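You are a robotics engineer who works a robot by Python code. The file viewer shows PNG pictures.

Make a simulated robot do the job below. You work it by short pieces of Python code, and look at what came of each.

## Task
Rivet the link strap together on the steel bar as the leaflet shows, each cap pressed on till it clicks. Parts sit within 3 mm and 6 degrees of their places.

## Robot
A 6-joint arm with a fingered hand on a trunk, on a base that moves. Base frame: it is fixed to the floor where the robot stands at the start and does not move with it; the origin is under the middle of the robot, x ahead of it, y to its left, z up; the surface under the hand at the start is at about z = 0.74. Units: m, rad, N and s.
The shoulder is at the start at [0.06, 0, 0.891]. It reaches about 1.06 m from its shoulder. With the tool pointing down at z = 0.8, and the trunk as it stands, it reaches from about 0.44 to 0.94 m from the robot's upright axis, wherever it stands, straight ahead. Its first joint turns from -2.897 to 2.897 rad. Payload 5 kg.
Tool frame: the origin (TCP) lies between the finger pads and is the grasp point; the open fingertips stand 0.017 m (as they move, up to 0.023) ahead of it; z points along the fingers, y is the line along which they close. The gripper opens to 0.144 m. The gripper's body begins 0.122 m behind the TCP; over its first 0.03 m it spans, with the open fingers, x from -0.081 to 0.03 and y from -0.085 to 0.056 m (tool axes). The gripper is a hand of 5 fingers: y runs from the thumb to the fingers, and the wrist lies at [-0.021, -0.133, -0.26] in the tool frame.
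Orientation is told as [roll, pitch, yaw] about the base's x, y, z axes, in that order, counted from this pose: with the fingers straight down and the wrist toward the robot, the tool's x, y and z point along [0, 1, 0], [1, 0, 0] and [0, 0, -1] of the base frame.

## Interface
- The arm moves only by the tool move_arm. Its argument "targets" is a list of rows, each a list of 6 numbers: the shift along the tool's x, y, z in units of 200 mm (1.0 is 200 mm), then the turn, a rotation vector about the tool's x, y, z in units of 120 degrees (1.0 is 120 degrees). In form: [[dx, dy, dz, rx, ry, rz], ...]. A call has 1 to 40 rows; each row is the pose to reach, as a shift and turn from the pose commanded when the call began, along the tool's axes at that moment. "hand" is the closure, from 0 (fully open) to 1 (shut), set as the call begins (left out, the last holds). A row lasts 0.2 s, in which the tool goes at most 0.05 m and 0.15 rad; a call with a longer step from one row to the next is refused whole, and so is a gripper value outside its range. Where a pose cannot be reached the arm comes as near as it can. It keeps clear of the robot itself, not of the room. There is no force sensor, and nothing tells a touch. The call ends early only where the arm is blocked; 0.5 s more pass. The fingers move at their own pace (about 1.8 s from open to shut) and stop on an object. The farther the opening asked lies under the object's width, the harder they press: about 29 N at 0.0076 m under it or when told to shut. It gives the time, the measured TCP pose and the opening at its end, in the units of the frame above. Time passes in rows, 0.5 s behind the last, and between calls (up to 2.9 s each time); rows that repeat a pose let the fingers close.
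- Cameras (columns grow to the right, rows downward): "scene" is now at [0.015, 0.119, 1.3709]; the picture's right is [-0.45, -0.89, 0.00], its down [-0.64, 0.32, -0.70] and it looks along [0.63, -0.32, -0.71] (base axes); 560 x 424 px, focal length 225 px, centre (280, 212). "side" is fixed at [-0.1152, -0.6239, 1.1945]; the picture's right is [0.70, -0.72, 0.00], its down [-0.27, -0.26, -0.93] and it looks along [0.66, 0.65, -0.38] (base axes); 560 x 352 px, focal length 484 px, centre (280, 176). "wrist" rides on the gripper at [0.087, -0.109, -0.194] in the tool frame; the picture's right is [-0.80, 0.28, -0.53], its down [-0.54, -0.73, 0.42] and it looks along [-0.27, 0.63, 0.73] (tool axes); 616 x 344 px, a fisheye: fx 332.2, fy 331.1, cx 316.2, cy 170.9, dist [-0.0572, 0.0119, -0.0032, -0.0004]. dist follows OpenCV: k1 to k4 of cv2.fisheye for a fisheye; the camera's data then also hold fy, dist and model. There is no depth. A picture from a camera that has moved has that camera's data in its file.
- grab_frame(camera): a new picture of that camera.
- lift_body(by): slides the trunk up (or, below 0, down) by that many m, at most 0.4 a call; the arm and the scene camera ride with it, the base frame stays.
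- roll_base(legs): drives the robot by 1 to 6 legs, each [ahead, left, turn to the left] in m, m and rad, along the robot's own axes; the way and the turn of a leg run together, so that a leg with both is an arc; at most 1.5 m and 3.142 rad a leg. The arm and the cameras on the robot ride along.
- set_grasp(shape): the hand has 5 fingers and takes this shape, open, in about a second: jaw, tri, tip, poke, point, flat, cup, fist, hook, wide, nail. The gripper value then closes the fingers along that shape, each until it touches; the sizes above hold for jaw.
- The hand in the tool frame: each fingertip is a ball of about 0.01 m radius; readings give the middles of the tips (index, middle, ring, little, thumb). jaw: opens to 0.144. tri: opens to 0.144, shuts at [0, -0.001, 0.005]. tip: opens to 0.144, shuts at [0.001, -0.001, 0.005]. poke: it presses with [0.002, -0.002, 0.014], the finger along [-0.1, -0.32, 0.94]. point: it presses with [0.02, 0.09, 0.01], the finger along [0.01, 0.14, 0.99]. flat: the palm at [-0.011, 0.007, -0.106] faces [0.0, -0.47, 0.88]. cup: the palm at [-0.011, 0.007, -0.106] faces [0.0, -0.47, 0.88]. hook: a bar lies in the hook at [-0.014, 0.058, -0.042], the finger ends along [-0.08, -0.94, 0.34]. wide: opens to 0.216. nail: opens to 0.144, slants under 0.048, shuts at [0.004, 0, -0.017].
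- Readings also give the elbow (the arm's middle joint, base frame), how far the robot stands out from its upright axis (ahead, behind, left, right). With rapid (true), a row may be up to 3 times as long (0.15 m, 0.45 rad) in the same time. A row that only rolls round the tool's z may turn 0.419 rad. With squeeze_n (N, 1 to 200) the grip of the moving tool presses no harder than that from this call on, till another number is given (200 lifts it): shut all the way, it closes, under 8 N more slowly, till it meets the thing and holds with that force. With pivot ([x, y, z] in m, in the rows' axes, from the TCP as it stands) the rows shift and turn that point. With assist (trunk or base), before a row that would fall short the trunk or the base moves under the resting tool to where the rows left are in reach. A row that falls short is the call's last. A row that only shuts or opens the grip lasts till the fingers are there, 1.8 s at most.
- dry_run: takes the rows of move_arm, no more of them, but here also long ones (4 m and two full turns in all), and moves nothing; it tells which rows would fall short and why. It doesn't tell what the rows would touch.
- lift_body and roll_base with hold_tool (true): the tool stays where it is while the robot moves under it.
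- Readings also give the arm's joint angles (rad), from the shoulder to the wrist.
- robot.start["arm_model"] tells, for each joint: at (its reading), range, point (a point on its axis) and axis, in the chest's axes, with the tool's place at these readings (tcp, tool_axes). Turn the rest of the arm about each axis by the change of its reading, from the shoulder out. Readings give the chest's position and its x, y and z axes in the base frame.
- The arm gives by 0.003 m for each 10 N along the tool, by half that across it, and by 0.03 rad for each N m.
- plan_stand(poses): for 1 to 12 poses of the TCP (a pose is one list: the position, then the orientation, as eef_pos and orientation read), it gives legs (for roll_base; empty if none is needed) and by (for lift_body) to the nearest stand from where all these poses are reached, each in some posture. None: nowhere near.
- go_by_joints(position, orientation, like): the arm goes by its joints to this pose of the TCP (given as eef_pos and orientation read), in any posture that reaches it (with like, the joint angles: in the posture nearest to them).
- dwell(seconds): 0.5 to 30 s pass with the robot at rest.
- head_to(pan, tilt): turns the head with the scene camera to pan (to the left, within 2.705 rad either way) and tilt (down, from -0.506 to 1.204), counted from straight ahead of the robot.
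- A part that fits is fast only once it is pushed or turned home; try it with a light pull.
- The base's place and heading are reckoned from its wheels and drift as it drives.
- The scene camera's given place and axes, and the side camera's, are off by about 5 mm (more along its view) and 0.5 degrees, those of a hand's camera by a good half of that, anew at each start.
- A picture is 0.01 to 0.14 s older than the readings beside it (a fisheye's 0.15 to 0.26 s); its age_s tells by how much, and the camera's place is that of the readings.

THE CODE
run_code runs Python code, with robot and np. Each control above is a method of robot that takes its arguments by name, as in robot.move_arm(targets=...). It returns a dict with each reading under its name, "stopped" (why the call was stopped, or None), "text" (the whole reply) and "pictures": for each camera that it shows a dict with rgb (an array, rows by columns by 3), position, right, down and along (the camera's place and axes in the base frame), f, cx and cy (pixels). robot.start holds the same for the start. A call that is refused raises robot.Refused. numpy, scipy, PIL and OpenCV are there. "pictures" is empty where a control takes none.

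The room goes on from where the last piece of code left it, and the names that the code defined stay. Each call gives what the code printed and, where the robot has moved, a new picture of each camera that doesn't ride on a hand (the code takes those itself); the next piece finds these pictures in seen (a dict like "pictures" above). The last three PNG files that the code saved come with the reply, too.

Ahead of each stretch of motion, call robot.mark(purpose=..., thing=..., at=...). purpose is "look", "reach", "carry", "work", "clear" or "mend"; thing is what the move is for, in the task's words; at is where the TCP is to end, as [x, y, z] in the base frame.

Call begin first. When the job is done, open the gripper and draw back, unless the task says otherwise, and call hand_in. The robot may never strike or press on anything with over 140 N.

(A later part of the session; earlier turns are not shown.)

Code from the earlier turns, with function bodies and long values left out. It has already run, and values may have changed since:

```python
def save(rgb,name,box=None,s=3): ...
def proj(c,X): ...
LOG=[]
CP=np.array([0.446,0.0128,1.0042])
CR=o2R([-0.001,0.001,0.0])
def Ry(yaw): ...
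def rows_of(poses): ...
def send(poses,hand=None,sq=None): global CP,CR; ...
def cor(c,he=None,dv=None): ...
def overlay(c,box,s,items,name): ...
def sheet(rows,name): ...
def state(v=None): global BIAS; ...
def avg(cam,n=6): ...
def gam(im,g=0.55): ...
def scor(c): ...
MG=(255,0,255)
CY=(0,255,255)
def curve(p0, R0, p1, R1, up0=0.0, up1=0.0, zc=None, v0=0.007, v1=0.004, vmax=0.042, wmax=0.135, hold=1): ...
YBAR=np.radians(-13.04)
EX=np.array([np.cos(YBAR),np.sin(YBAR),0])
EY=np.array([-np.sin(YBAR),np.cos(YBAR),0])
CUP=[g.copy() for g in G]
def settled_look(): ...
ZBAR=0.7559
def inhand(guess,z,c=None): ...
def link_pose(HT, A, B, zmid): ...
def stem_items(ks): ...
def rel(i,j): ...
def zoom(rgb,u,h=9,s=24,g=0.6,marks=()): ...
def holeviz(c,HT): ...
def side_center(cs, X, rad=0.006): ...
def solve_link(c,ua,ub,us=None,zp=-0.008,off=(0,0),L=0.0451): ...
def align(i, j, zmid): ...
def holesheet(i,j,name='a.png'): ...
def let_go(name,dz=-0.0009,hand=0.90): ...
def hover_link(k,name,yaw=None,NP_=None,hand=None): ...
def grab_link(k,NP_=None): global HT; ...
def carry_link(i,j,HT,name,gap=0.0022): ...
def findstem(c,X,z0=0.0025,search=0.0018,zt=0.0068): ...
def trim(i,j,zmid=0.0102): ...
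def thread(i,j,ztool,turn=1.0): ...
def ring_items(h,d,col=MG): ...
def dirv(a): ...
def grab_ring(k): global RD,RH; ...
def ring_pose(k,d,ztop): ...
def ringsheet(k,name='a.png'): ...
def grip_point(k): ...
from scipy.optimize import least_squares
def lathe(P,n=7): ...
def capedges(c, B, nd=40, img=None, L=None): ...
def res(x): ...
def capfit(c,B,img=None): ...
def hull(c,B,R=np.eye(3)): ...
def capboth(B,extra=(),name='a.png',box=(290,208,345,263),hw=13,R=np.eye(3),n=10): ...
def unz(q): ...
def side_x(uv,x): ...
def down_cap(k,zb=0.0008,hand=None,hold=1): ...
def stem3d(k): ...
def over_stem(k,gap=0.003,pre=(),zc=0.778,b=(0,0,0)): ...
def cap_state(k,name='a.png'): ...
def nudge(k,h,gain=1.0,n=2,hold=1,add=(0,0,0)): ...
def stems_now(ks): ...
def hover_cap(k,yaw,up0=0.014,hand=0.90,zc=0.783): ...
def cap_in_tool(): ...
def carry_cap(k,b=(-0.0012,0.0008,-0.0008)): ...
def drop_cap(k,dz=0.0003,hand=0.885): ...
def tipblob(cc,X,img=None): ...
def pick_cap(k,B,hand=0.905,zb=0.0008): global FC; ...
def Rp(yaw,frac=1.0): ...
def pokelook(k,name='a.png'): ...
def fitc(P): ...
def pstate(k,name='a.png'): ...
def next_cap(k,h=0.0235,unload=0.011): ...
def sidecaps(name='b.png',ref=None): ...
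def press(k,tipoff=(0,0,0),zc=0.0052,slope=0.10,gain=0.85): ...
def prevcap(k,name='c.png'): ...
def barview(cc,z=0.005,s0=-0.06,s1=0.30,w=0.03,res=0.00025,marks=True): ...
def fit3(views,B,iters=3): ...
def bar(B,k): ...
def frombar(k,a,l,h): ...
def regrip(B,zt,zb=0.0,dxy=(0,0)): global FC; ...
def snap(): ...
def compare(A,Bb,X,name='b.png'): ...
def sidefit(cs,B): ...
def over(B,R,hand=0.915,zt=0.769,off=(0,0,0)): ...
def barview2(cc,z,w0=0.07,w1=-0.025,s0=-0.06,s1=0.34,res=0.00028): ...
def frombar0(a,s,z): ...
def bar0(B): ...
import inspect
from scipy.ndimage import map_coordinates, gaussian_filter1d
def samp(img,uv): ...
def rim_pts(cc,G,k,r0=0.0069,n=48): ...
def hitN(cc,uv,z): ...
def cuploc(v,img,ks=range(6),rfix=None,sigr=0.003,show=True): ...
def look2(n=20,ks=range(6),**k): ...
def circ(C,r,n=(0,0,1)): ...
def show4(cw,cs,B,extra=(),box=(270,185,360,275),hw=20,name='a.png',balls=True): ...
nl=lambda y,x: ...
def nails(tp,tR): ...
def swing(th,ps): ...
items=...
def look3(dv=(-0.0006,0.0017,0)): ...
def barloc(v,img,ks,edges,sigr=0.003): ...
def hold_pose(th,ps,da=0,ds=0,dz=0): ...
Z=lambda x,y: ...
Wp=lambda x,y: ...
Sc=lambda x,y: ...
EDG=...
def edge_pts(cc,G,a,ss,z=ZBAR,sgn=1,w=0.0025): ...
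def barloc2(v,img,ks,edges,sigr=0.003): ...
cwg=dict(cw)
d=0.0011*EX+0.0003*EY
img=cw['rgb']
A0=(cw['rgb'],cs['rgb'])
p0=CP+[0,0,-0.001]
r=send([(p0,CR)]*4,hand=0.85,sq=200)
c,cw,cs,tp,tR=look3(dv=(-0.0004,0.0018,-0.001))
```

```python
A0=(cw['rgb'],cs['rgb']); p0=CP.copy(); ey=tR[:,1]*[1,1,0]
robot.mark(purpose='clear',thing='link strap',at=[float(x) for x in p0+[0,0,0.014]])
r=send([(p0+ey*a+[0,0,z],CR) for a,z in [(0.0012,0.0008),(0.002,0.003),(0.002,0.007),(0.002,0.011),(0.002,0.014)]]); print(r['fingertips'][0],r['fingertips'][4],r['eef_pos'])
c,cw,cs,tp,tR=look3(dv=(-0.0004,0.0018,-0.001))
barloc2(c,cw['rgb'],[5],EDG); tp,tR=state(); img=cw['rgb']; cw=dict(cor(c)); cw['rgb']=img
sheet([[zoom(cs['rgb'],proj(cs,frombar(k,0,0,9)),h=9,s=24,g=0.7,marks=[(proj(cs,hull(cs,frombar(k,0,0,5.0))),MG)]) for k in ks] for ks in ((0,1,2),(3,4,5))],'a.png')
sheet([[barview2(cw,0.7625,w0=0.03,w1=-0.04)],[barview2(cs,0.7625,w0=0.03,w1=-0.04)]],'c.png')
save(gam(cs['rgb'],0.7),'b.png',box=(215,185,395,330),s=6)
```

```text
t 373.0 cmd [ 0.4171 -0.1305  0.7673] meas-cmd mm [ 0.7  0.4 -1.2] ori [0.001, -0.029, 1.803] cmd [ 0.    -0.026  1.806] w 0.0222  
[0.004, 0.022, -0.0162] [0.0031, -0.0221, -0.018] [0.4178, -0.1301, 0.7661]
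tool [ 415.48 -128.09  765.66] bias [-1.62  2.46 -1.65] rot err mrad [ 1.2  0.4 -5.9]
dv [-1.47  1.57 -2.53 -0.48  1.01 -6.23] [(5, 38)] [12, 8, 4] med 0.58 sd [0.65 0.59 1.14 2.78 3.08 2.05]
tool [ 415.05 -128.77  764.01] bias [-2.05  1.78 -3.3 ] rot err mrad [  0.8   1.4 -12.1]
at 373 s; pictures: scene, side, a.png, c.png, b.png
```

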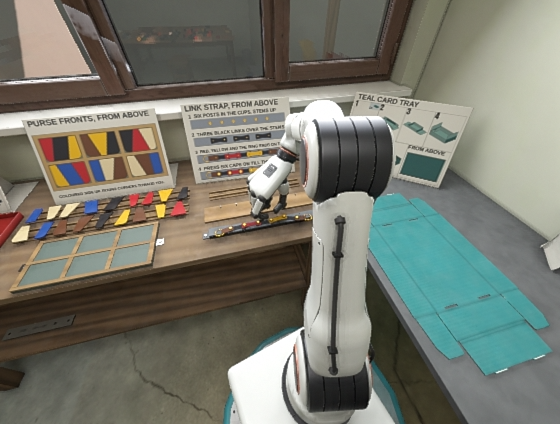

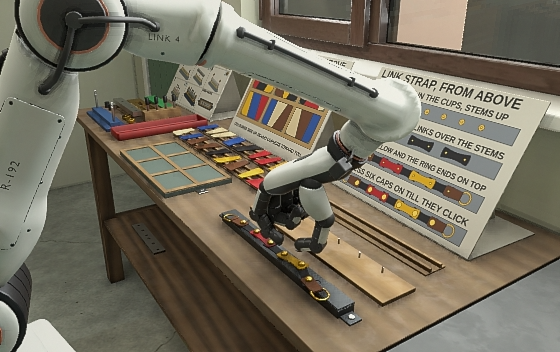

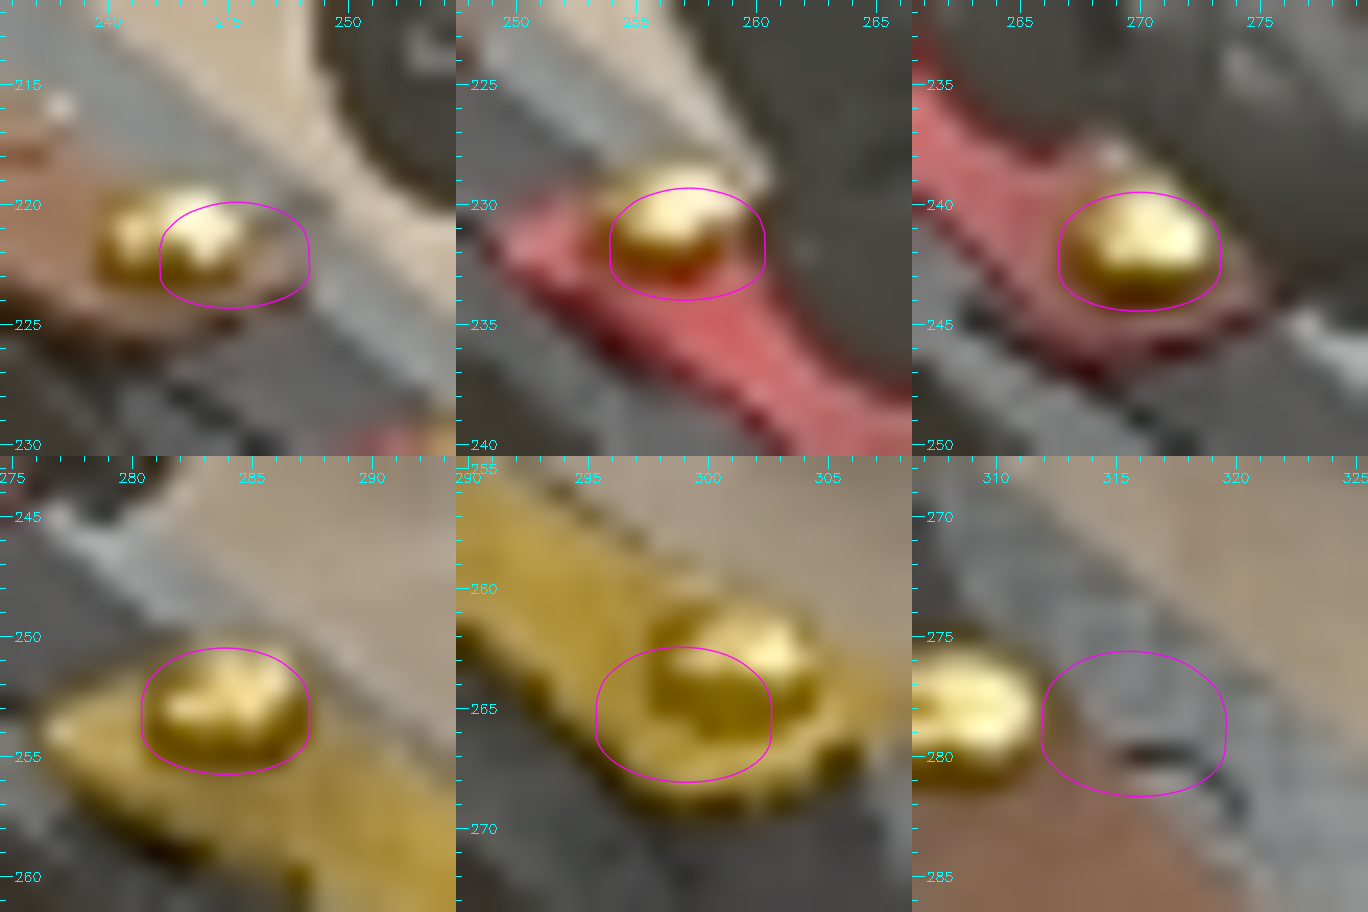

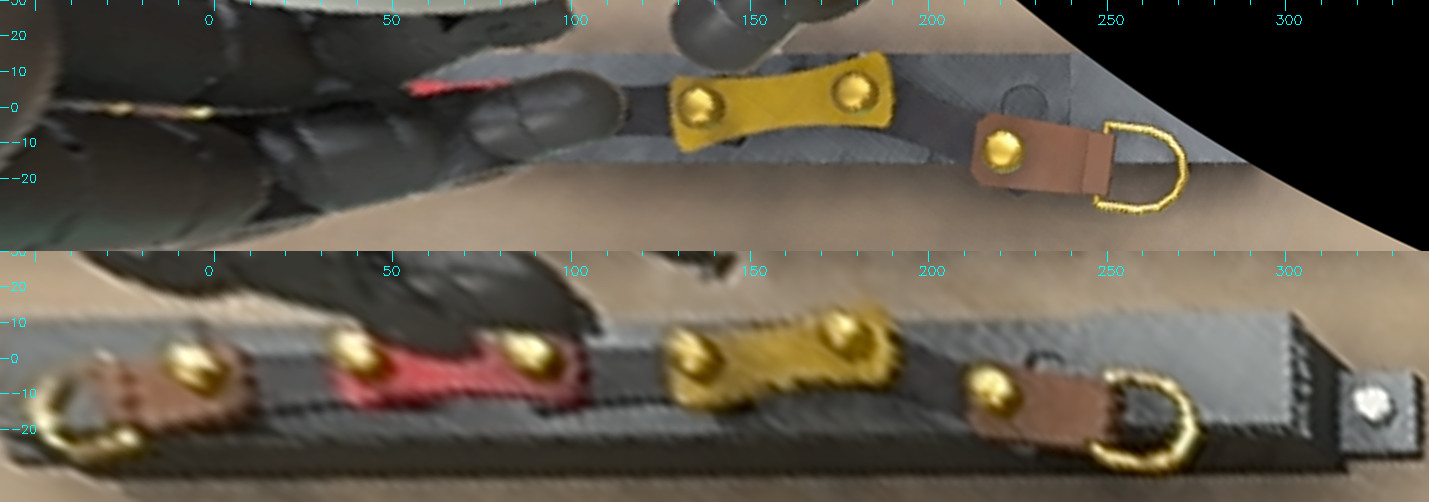

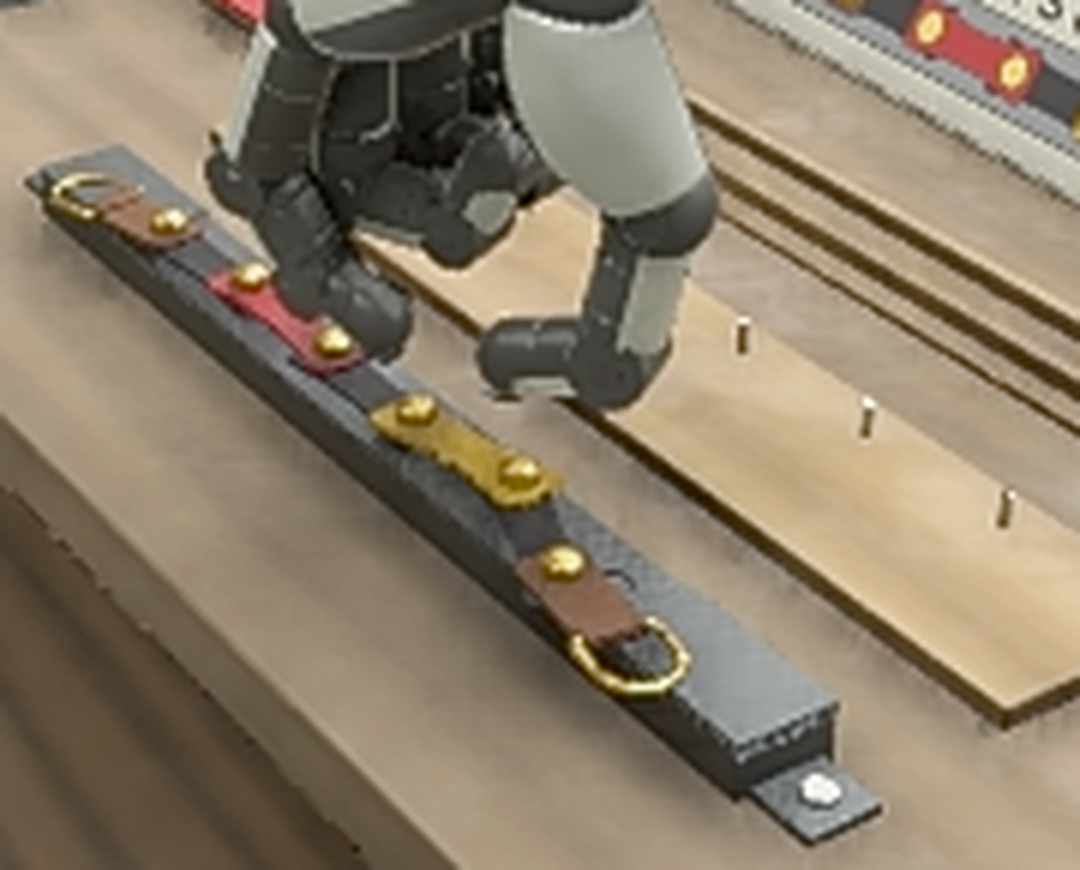

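```python
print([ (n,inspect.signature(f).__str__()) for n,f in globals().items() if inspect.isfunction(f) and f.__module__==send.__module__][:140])
for r in LOG:
    if 146<r['t']<175: print(r['t'],r['eef_pos'],r['orientation'],r['width'],np.round(r.get('CP',np.zeros(3)),4))
```

```text
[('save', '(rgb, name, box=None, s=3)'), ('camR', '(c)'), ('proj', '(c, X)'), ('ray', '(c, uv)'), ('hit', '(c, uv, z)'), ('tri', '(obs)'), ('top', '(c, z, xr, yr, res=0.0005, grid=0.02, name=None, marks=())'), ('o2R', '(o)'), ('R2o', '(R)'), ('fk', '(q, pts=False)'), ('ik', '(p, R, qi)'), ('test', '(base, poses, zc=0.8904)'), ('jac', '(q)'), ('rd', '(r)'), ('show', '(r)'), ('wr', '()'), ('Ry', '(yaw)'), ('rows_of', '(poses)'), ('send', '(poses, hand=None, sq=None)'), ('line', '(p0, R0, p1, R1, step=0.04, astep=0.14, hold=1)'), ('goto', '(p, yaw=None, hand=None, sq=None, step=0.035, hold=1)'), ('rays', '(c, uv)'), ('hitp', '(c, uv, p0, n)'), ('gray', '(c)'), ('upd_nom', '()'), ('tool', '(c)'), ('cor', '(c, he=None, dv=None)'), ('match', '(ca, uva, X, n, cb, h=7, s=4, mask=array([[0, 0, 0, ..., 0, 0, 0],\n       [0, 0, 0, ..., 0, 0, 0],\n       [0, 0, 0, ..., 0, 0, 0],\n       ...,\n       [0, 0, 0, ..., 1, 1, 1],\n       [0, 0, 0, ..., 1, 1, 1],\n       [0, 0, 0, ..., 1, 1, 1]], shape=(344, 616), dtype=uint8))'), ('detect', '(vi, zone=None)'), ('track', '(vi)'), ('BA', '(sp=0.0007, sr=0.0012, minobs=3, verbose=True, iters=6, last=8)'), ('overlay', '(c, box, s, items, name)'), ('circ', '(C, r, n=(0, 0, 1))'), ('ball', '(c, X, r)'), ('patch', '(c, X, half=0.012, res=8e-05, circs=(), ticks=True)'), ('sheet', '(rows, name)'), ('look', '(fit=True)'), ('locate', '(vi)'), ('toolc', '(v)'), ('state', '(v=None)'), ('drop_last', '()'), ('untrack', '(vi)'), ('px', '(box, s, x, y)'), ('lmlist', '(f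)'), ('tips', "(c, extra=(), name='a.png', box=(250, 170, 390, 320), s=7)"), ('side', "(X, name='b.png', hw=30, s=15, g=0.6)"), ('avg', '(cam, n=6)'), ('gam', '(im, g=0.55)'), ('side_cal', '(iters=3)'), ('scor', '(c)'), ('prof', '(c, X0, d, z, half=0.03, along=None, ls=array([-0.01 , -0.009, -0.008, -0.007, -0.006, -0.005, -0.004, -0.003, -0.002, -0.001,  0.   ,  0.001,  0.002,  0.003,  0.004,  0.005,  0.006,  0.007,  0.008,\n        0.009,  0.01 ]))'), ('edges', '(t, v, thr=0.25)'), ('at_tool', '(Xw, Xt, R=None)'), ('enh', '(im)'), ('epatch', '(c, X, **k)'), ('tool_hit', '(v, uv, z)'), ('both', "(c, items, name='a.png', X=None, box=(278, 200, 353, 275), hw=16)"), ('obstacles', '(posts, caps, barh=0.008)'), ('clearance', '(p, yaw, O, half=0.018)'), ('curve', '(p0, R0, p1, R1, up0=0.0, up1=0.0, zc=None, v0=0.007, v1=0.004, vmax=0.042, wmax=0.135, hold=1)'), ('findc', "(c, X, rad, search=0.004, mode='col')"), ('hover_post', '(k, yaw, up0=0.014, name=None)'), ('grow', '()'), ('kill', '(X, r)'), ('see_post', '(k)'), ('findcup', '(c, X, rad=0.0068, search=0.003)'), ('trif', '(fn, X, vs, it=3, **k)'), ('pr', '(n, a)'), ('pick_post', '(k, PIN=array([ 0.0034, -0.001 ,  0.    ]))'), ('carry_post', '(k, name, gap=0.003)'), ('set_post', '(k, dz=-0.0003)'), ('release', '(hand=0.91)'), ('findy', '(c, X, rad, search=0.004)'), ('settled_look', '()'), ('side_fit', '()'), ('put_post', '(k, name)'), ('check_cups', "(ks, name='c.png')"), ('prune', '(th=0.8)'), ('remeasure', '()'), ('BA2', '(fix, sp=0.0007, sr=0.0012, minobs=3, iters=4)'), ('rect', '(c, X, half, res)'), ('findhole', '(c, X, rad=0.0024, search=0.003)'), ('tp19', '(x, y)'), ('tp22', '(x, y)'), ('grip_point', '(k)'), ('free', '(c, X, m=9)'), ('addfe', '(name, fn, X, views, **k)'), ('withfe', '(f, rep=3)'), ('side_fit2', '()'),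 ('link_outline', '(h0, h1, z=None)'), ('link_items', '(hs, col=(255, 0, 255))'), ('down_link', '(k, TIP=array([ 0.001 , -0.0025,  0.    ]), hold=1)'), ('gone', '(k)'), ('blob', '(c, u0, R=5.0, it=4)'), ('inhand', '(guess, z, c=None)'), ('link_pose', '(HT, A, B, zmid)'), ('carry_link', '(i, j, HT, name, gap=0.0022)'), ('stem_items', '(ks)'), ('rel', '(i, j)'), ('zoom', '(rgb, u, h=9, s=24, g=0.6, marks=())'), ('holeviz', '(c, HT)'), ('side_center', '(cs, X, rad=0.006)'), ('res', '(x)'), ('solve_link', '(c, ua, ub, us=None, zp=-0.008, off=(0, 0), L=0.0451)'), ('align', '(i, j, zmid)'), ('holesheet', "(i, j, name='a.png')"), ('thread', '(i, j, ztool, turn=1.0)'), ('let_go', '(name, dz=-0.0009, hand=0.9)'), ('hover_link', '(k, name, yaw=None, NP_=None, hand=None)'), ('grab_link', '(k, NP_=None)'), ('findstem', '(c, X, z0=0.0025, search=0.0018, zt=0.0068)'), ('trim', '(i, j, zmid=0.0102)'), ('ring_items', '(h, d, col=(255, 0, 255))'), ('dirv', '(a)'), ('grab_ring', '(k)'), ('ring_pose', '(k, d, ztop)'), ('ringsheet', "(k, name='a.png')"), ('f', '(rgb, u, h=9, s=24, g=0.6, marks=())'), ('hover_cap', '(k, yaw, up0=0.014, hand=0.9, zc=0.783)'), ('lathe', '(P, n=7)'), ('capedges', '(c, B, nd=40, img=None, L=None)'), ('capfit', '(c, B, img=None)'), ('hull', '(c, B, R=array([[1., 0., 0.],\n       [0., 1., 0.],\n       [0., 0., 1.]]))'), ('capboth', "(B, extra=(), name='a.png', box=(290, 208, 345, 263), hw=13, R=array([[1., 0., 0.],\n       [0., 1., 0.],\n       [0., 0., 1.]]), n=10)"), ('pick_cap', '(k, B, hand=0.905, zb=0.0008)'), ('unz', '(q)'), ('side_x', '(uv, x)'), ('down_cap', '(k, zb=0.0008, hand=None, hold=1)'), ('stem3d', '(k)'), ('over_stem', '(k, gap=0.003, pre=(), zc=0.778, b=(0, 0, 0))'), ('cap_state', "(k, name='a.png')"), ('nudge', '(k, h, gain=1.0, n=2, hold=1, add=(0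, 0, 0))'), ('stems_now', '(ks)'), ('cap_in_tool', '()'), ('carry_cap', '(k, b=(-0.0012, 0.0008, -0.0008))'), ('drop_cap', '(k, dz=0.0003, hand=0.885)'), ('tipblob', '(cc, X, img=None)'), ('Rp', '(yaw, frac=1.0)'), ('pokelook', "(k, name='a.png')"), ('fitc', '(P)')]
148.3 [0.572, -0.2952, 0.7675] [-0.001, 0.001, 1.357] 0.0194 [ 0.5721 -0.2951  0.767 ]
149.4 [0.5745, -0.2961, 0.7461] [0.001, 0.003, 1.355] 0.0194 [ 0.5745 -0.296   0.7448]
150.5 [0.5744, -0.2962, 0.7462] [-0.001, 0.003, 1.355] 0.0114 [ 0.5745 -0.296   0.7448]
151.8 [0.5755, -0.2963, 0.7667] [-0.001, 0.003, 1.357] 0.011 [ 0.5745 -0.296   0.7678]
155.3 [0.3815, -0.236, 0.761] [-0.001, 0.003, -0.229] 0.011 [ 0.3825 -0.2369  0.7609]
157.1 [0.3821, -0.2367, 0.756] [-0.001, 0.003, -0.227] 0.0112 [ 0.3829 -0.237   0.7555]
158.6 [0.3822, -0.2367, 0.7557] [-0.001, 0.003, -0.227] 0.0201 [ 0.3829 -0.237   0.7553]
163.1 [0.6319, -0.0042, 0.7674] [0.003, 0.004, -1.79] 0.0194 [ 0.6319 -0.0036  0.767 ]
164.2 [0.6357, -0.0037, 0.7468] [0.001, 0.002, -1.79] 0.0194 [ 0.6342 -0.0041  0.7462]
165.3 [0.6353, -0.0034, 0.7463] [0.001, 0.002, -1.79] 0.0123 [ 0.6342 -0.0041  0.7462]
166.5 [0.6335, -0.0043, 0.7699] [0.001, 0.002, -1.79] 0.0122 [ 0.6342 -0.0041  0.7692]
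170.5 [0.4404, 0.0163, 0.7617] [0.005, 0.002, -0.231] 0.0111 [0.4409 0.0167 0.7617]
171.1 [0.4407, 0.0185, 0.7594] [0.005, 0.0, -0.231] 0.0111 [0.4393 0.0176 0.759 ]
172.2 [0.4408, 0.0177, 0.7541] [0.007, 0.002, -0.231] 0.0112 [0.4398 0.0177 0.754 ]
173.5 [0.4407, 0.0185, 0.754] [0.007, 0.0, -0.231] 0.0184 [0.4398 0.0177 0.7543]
at 373 s; pictures: none, as the robot has not moved
```

```python
RG=Ry(YBAR+np.radians(13)); print(np.degrees(YBAR))
G=frombar0(-8,-17,0.769); tgt=G-RG@np.array([0.0038,-0.001,0]); tgt[2]=0.768
robot.mark(purpose='mend',thing='left ring end',at=[float(tgt[0]),float(tgt[1]),0.7535])
P=curve(CP,CR,tgt,RG,up0=0.008,up1=0.005,zc=0.792,v0=0.008,v1=0.005,hold=2); print(len(P))
t_=robot.dry_run(targets=rows_of(P))['text']; print(t_[:80])
if t_.startswith('every'):
    r=send(P,hand=0.855,sq=5)
    c=settled_look(); tp,tR=state(); cw=dict(cor(c)); cw['rgb']=avg('wrist',12)['rgb']; cs=scor(avg('side',20))
    sheet([[barview2(cw,0.7625,w0=0.03,w1=-0.04)],[barview2(cs,0.7625,w0=0.03,w1=-0.04)]],'c.png')
    save(gam(cw['rgb'],0.75),'b.png',box=(230,140,480,344),s=5)
```

```text
-13.04
18
every row is in reach
fingertips at the last pose, as now bent (base frame): [[0
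t 377.1 cmd [0.432  0.0185 0.768 ] meas-cmd mm [-0.1 -0.7 -0.5] ori [-0.002, -0.001, -0.004] cmd [ 0.     0.    -0.001] w 0.0222  
view 168 n 282 + 0 dv [-0.07 -0.7  -0.71 -2.29  0.67  0.45] med px 0.05 
tool [432.14  17.74 767.61] bias [ 0.1  -0.73 -0.39] rot err mrad [-1.8 -1.7 -2.5]
at 377 s; pictures: scene, side, c.png, b.png
```

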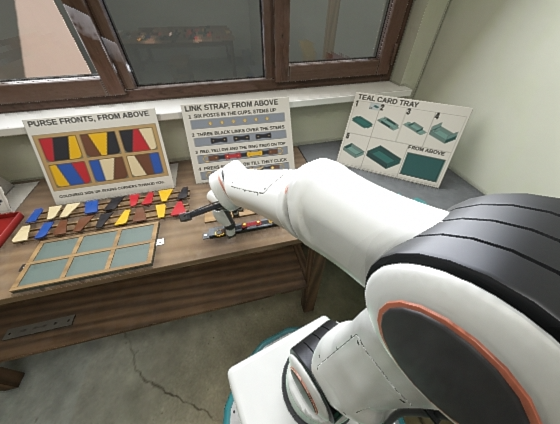

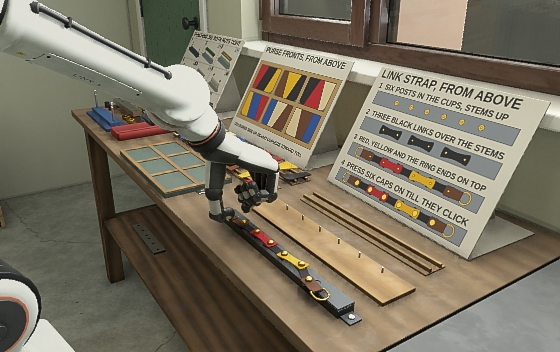

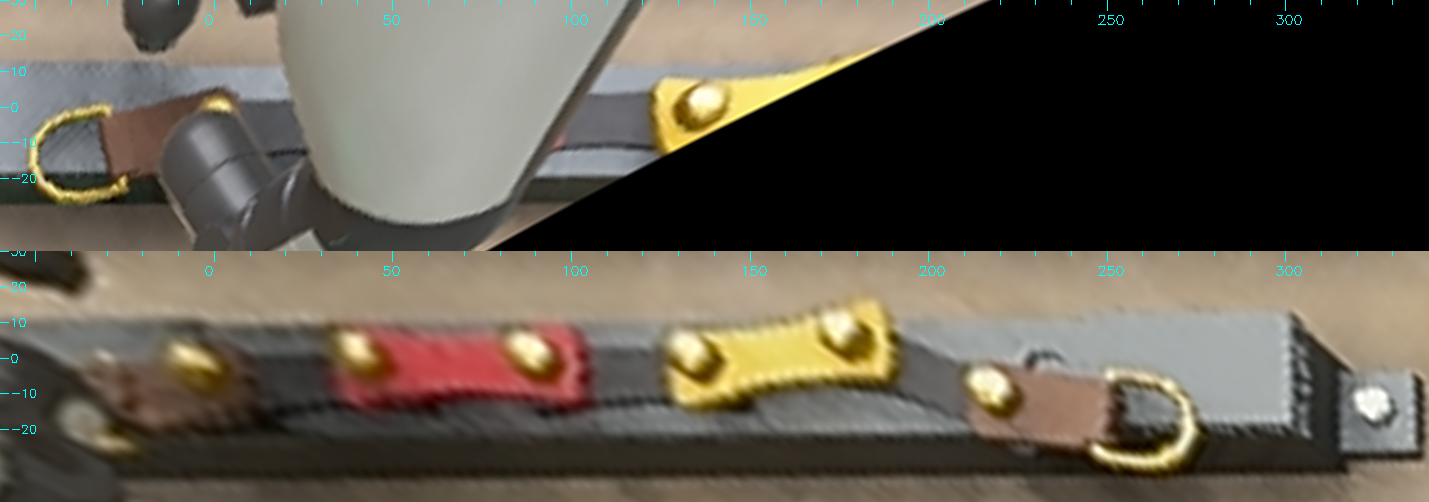

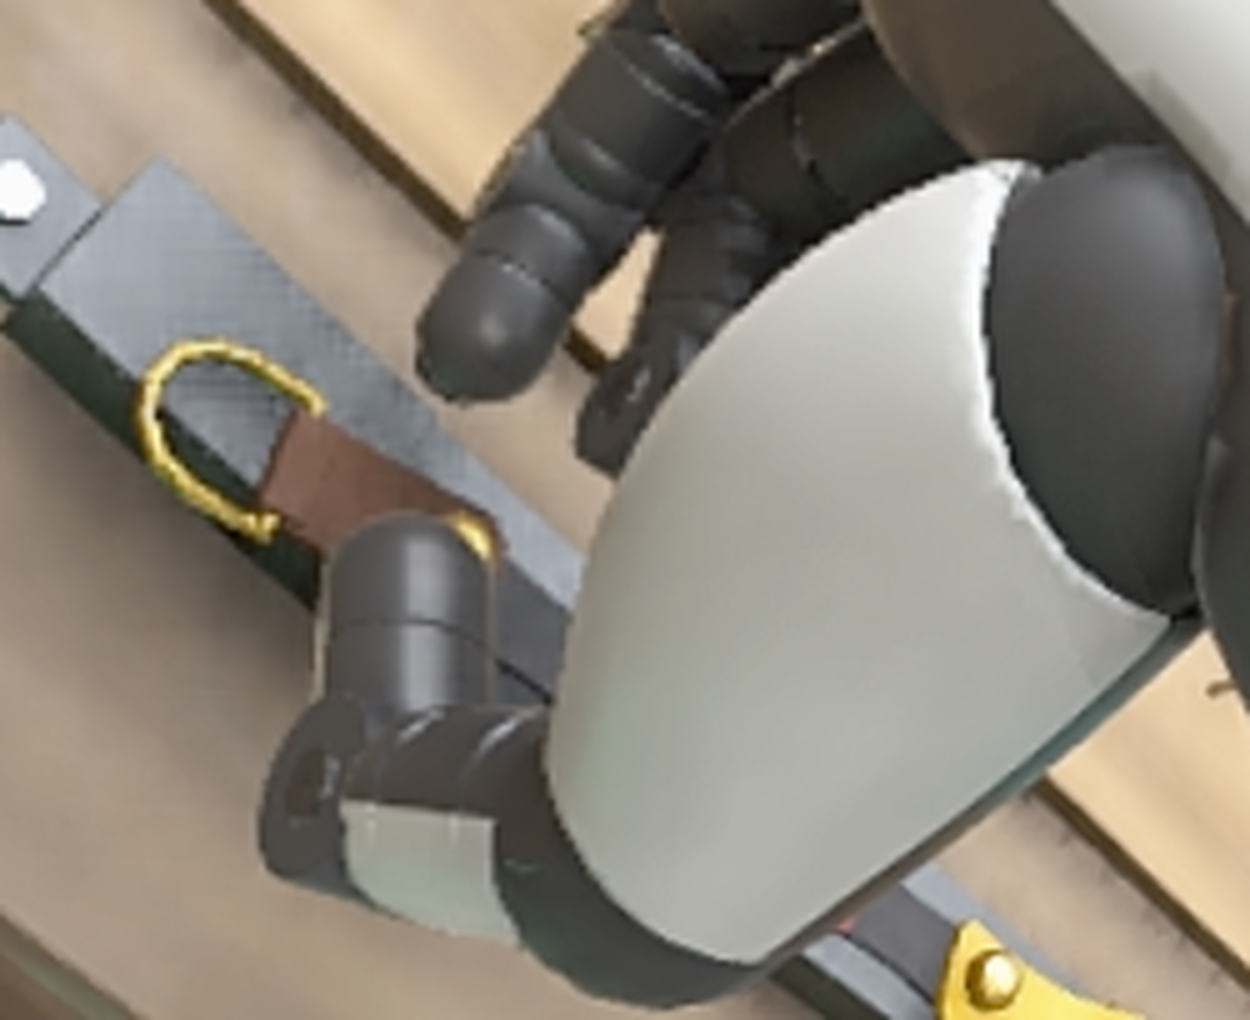

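```python
def ringL(a,s,ang,z=0.7622,col=MG): return ring_items(frombar0(a,s,z),np.cos(np.radians(ang))*EY-np.sin(np.radians(ang))*EX,col)
def ringR(a,s,ang,z=0.7622,col=MG): return ring_items(frombar0(a,s,z),-np.cos(np.radians(ang))*EY+np.sin(np.radians(ang))*EX,col)
def pair(cw,cs,it,X,hw=(42,20),name='a.png',g=(0.7,0.7)):
    out=[]
    for cc,h,gg in zip((cw,cs),hw,g):
        cg=dict(cc); cg['rgb']=gam(cc['rgb'],gg); u=proj(cc,X).astype(int); out.append(overlay(cg,(u[0]-h,u[1]-h,u[0]+h,u[1]+h),700/(2*h),it,None))
    n=min(o.shape[0] for o in out); sheet([[o[:n] for o in out]],name)
pair(cw,cs,ringL(-4.6,0,13),frombar0(-8,-20,0.762))
```

```text
at 377 s; pictures: a.png
```

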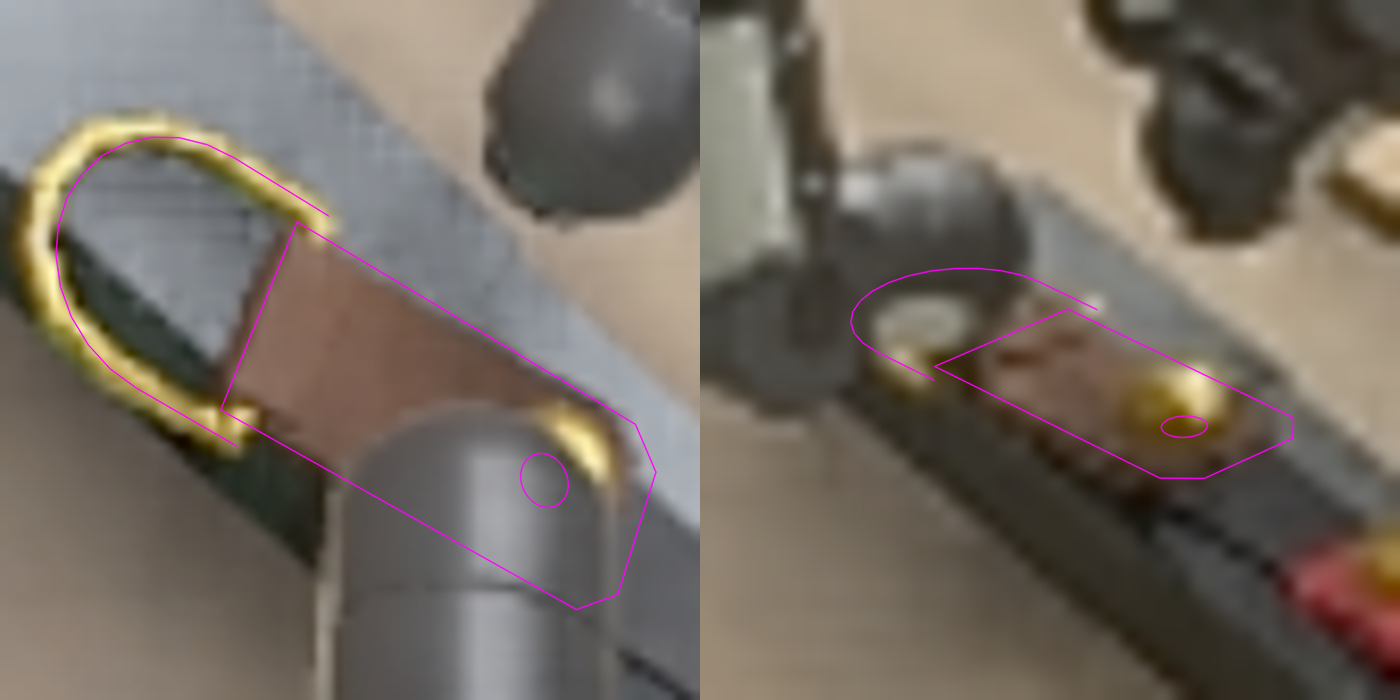

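```python
H1=frombar0(-4.4,-0.8,0.7622); dL=np.cos(np.radians(13))*EY-np.sin(np.radians(13))*EX
G=H1+0.017*dL; tgt=G-tR@np.array([0.0038,-0.0005,0]); tgt[2]=0.7522
d=tgt-tp; print(np.round(d*1000,2)); p0=CP.copy()
r=send([(p0+d*[0.7,0.7,0.3],CR),(p0+d*[1,1,0.62],CR),(p0+d*[1,1,0.87],CR),(p0+d,CR),(p0+d,CR)]); print(r['fingertips'][0],r['fingertips'][4])
def look4(n=12):
    c=settled_look(); tp,tR=state(); cw=dict(cor(c)); cw['rgb']=avg('wrist',n)['rgb']; cs=scor(avg('side',20)); return c,cw,cs,tp,tR
c,cw,cs,tp,tR=look4()
print('grip point in tool',np.round(tR.T@(G-tp)*1000,2))
pair(cw,cs,ringL(-4.4,-0.8,13)+nails(tp,tR),frombar0(-8,-20,0.762))
```

```text
[ -0.74   1.13 -15.41]
t 378.5 cmd [0.4313 0.0196 0.7526] meas-cmd mm [ 0.8  0.8 -0.4] ori [-0.002, -0.003, -0.004] cmd [ 0.     0.    -0.001] w 0.0222  
[0.004, 0.022, -0.0162] [0.0031, -0.0221, -0.018]
view 169 n 289 + 0 dv [ 1.32 -0.67  0.04 -2.13  0.29  1.07] med px 0.05 
tool [431.01  18.25 752.92] bias [-0.28 -1.35  0.33] rot err mrad [-1.4 -1.6 -2.5]
grip point in tool [ 4.41 -0.11 -9.29]
at 378 s; pictures: scene, side, a.png
```

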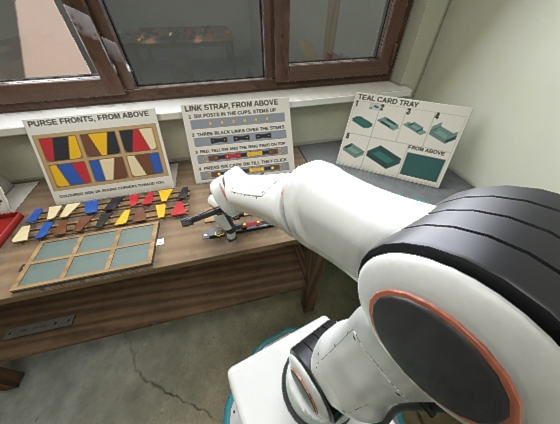

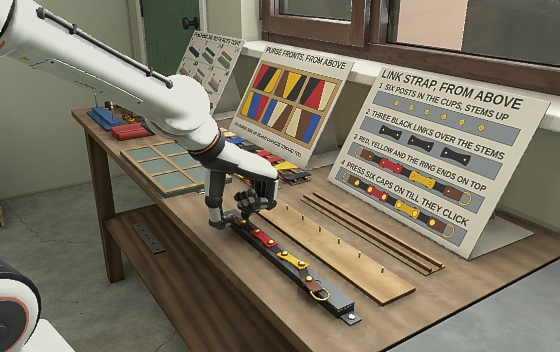

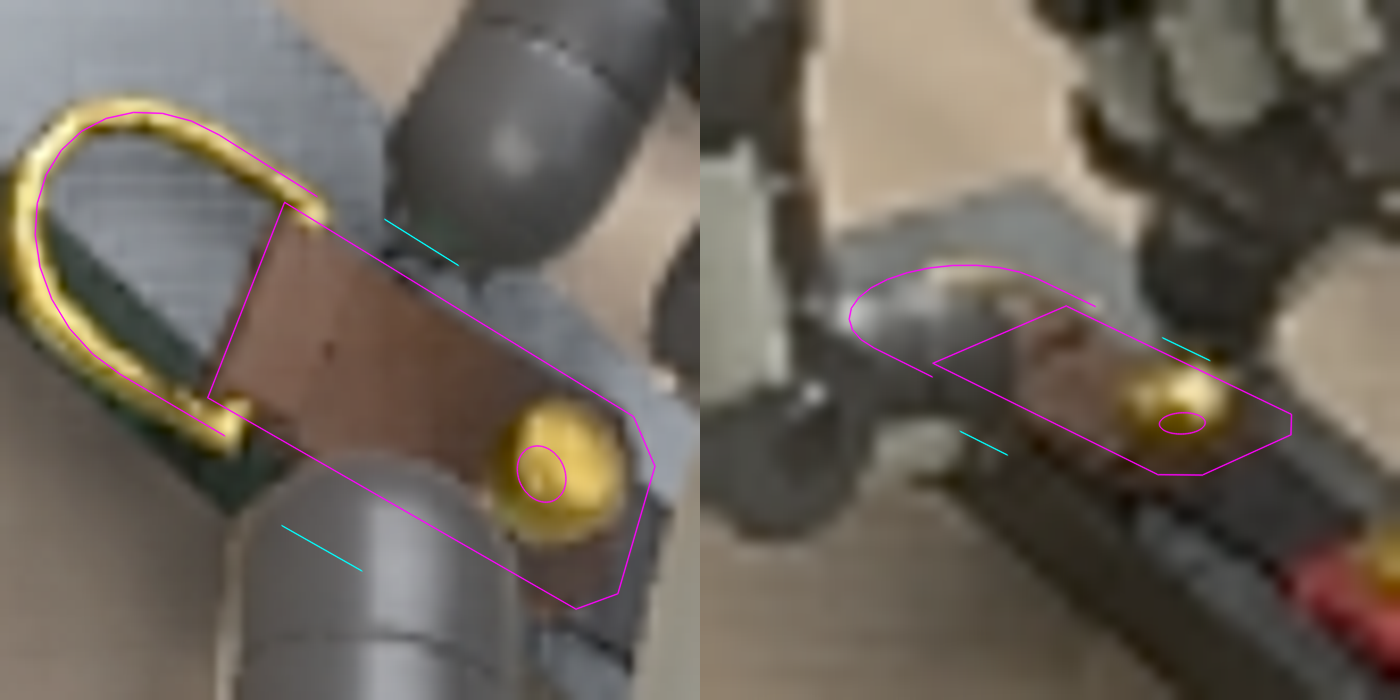

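```python
r=send([(CP+[0,0,-0.0003],CR)]*2,hand=1.0,sq=5); print(r['fingertips'][0],r['fingertips'][4])
c,cw,cs,tp,tR=look4()
B1=capfit(cw,capfit(cw,frombar0(-4.6,-0.5,0.7627))[0]); print('cap1',bar0(B1[0]),B1[1:],'side',bar0(sidefit(cs,B1[0]+[0,0,0.0006])))
pair(cw,cs,ringL(-4.4,-0.8,13)+[(hull(cw,B1[0]),CY)],frombar0(-8,-20,0.762))
sheet([[zoom(cs['rgb'],proj(cs,frombar(k,0,0,9)),h=9,s=24,g=0.7,marks=[(proj(cs,hull(cs,frombar(k,0,0,5.0))),MG)]) for k in ks] for ks in ((0,1,2),(3,4,5))],'b.png')
```

```text
t 380.0 cmd [0.4313 0.0196 0.7523] meas-cmd mm [0.8 0.9 0. ] ori [-0.002, -0.001, -0.004] cmd [ 0.     0.    -0.001] w 0.0064  
[0.0045, 0.0105, -0.0173] [0.003, -0.0153, -0.0197]
view 170 n 291 + 0 dv [ 1.4  -0.47 -0.36 -2.03 -0.29  1.  ] med px 0.04 
tool [431.25  18.65 752.74] bias [-0.05 -0.94  0.44] rot err mrad [-1.5 -1.7 -2.2]
cap1 [ -5.52  -1.89 762.7 ] (20, 0.47) side [ -2.84  -4.31 763.3 ]
at 380 s; pictures: scene, side, a.png, b.png
```

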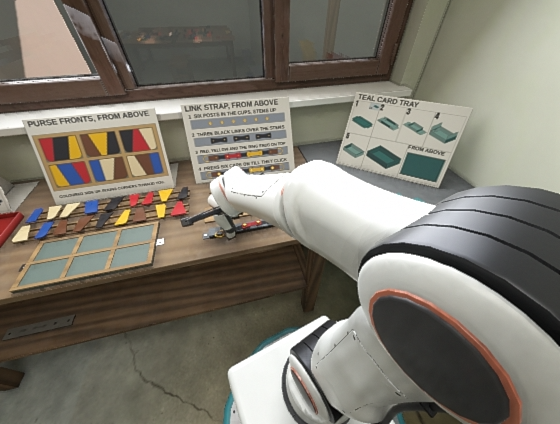

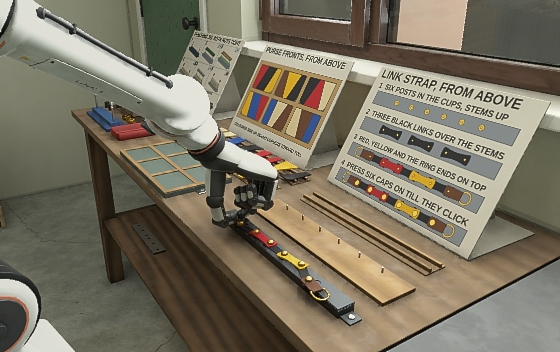

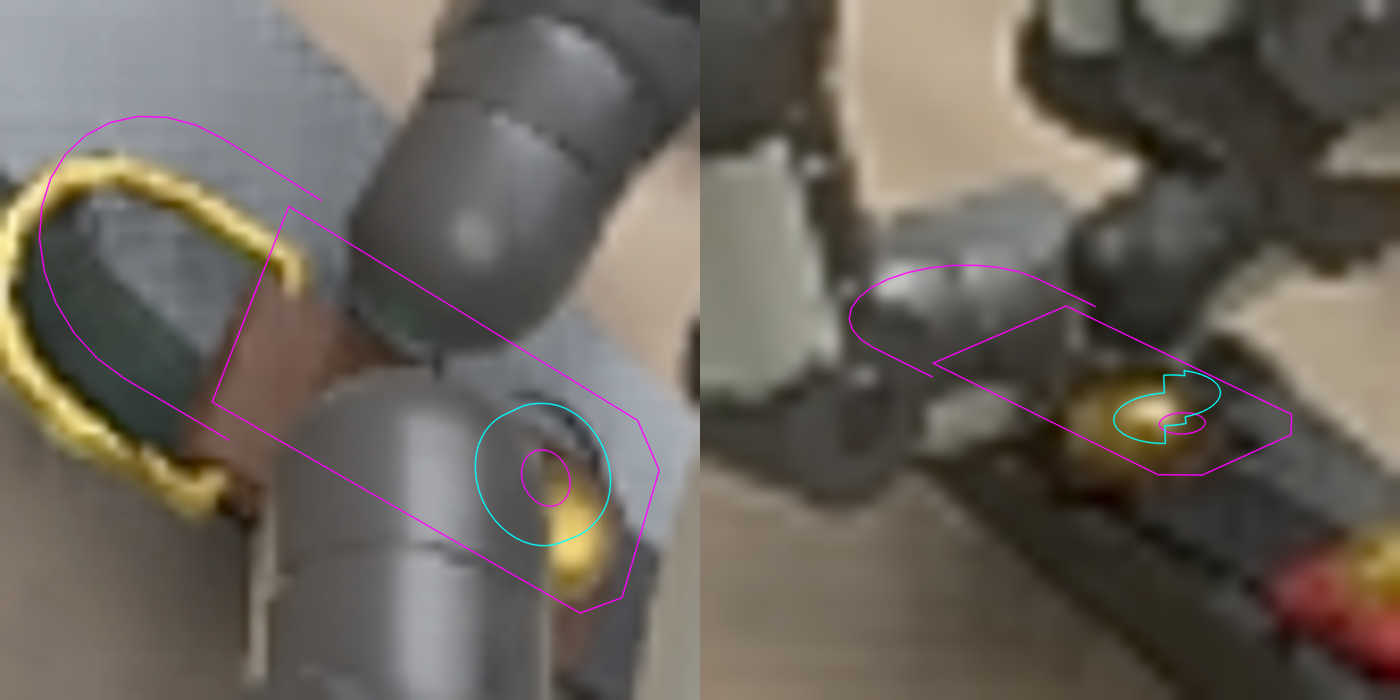

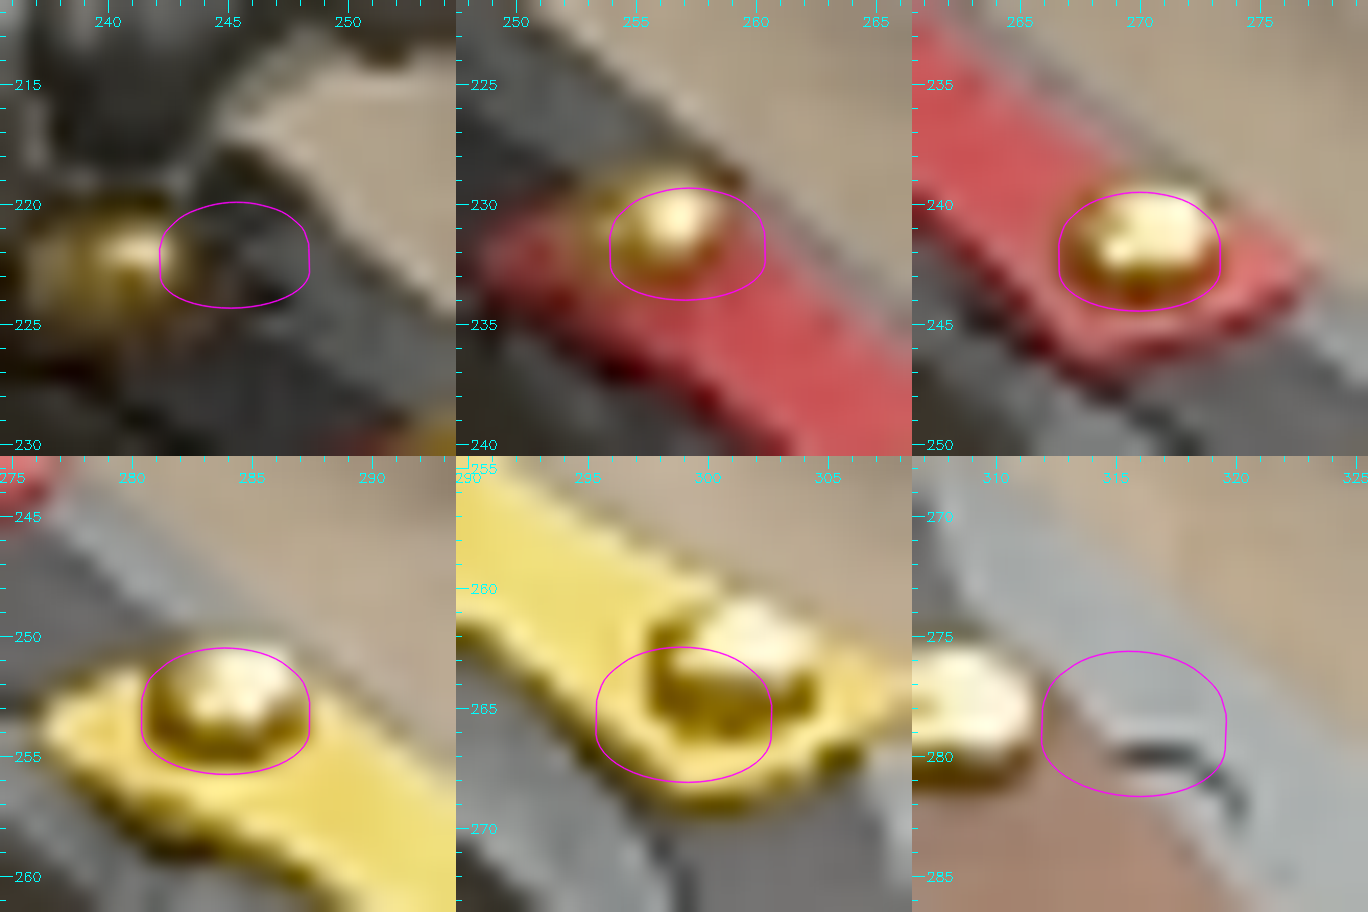

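```python
c,cw,cs,tp,tR=look4()
pair(cw,cs,ringL(-4.4,-0.8,13),frombar0(-12,-20,0.762),hw=(50,22))
sheet([[barview2(cw,0.7615,w0=0.03,w1=-0.045)],[barview2(cs,0.7615,w0=0.03,w1=-0.045)]],'c.png')
sheet([[zoom(cs['rgb'],(232,220),h=24,s=20,g=0.55)]],'b.png')
```

```text
view 171 n 289 + 0 dv [ 1.43 -0.45 -0.36 -2.03 -0.27  0.96] med px 0.04 
tool [431.26  18.66 752.74] bias [-0.04 -0.94  0.45] rot err mrad [-1.5 -1.7 -2.3]
at 380 s; pictures: a.png, c.png, b.png
```

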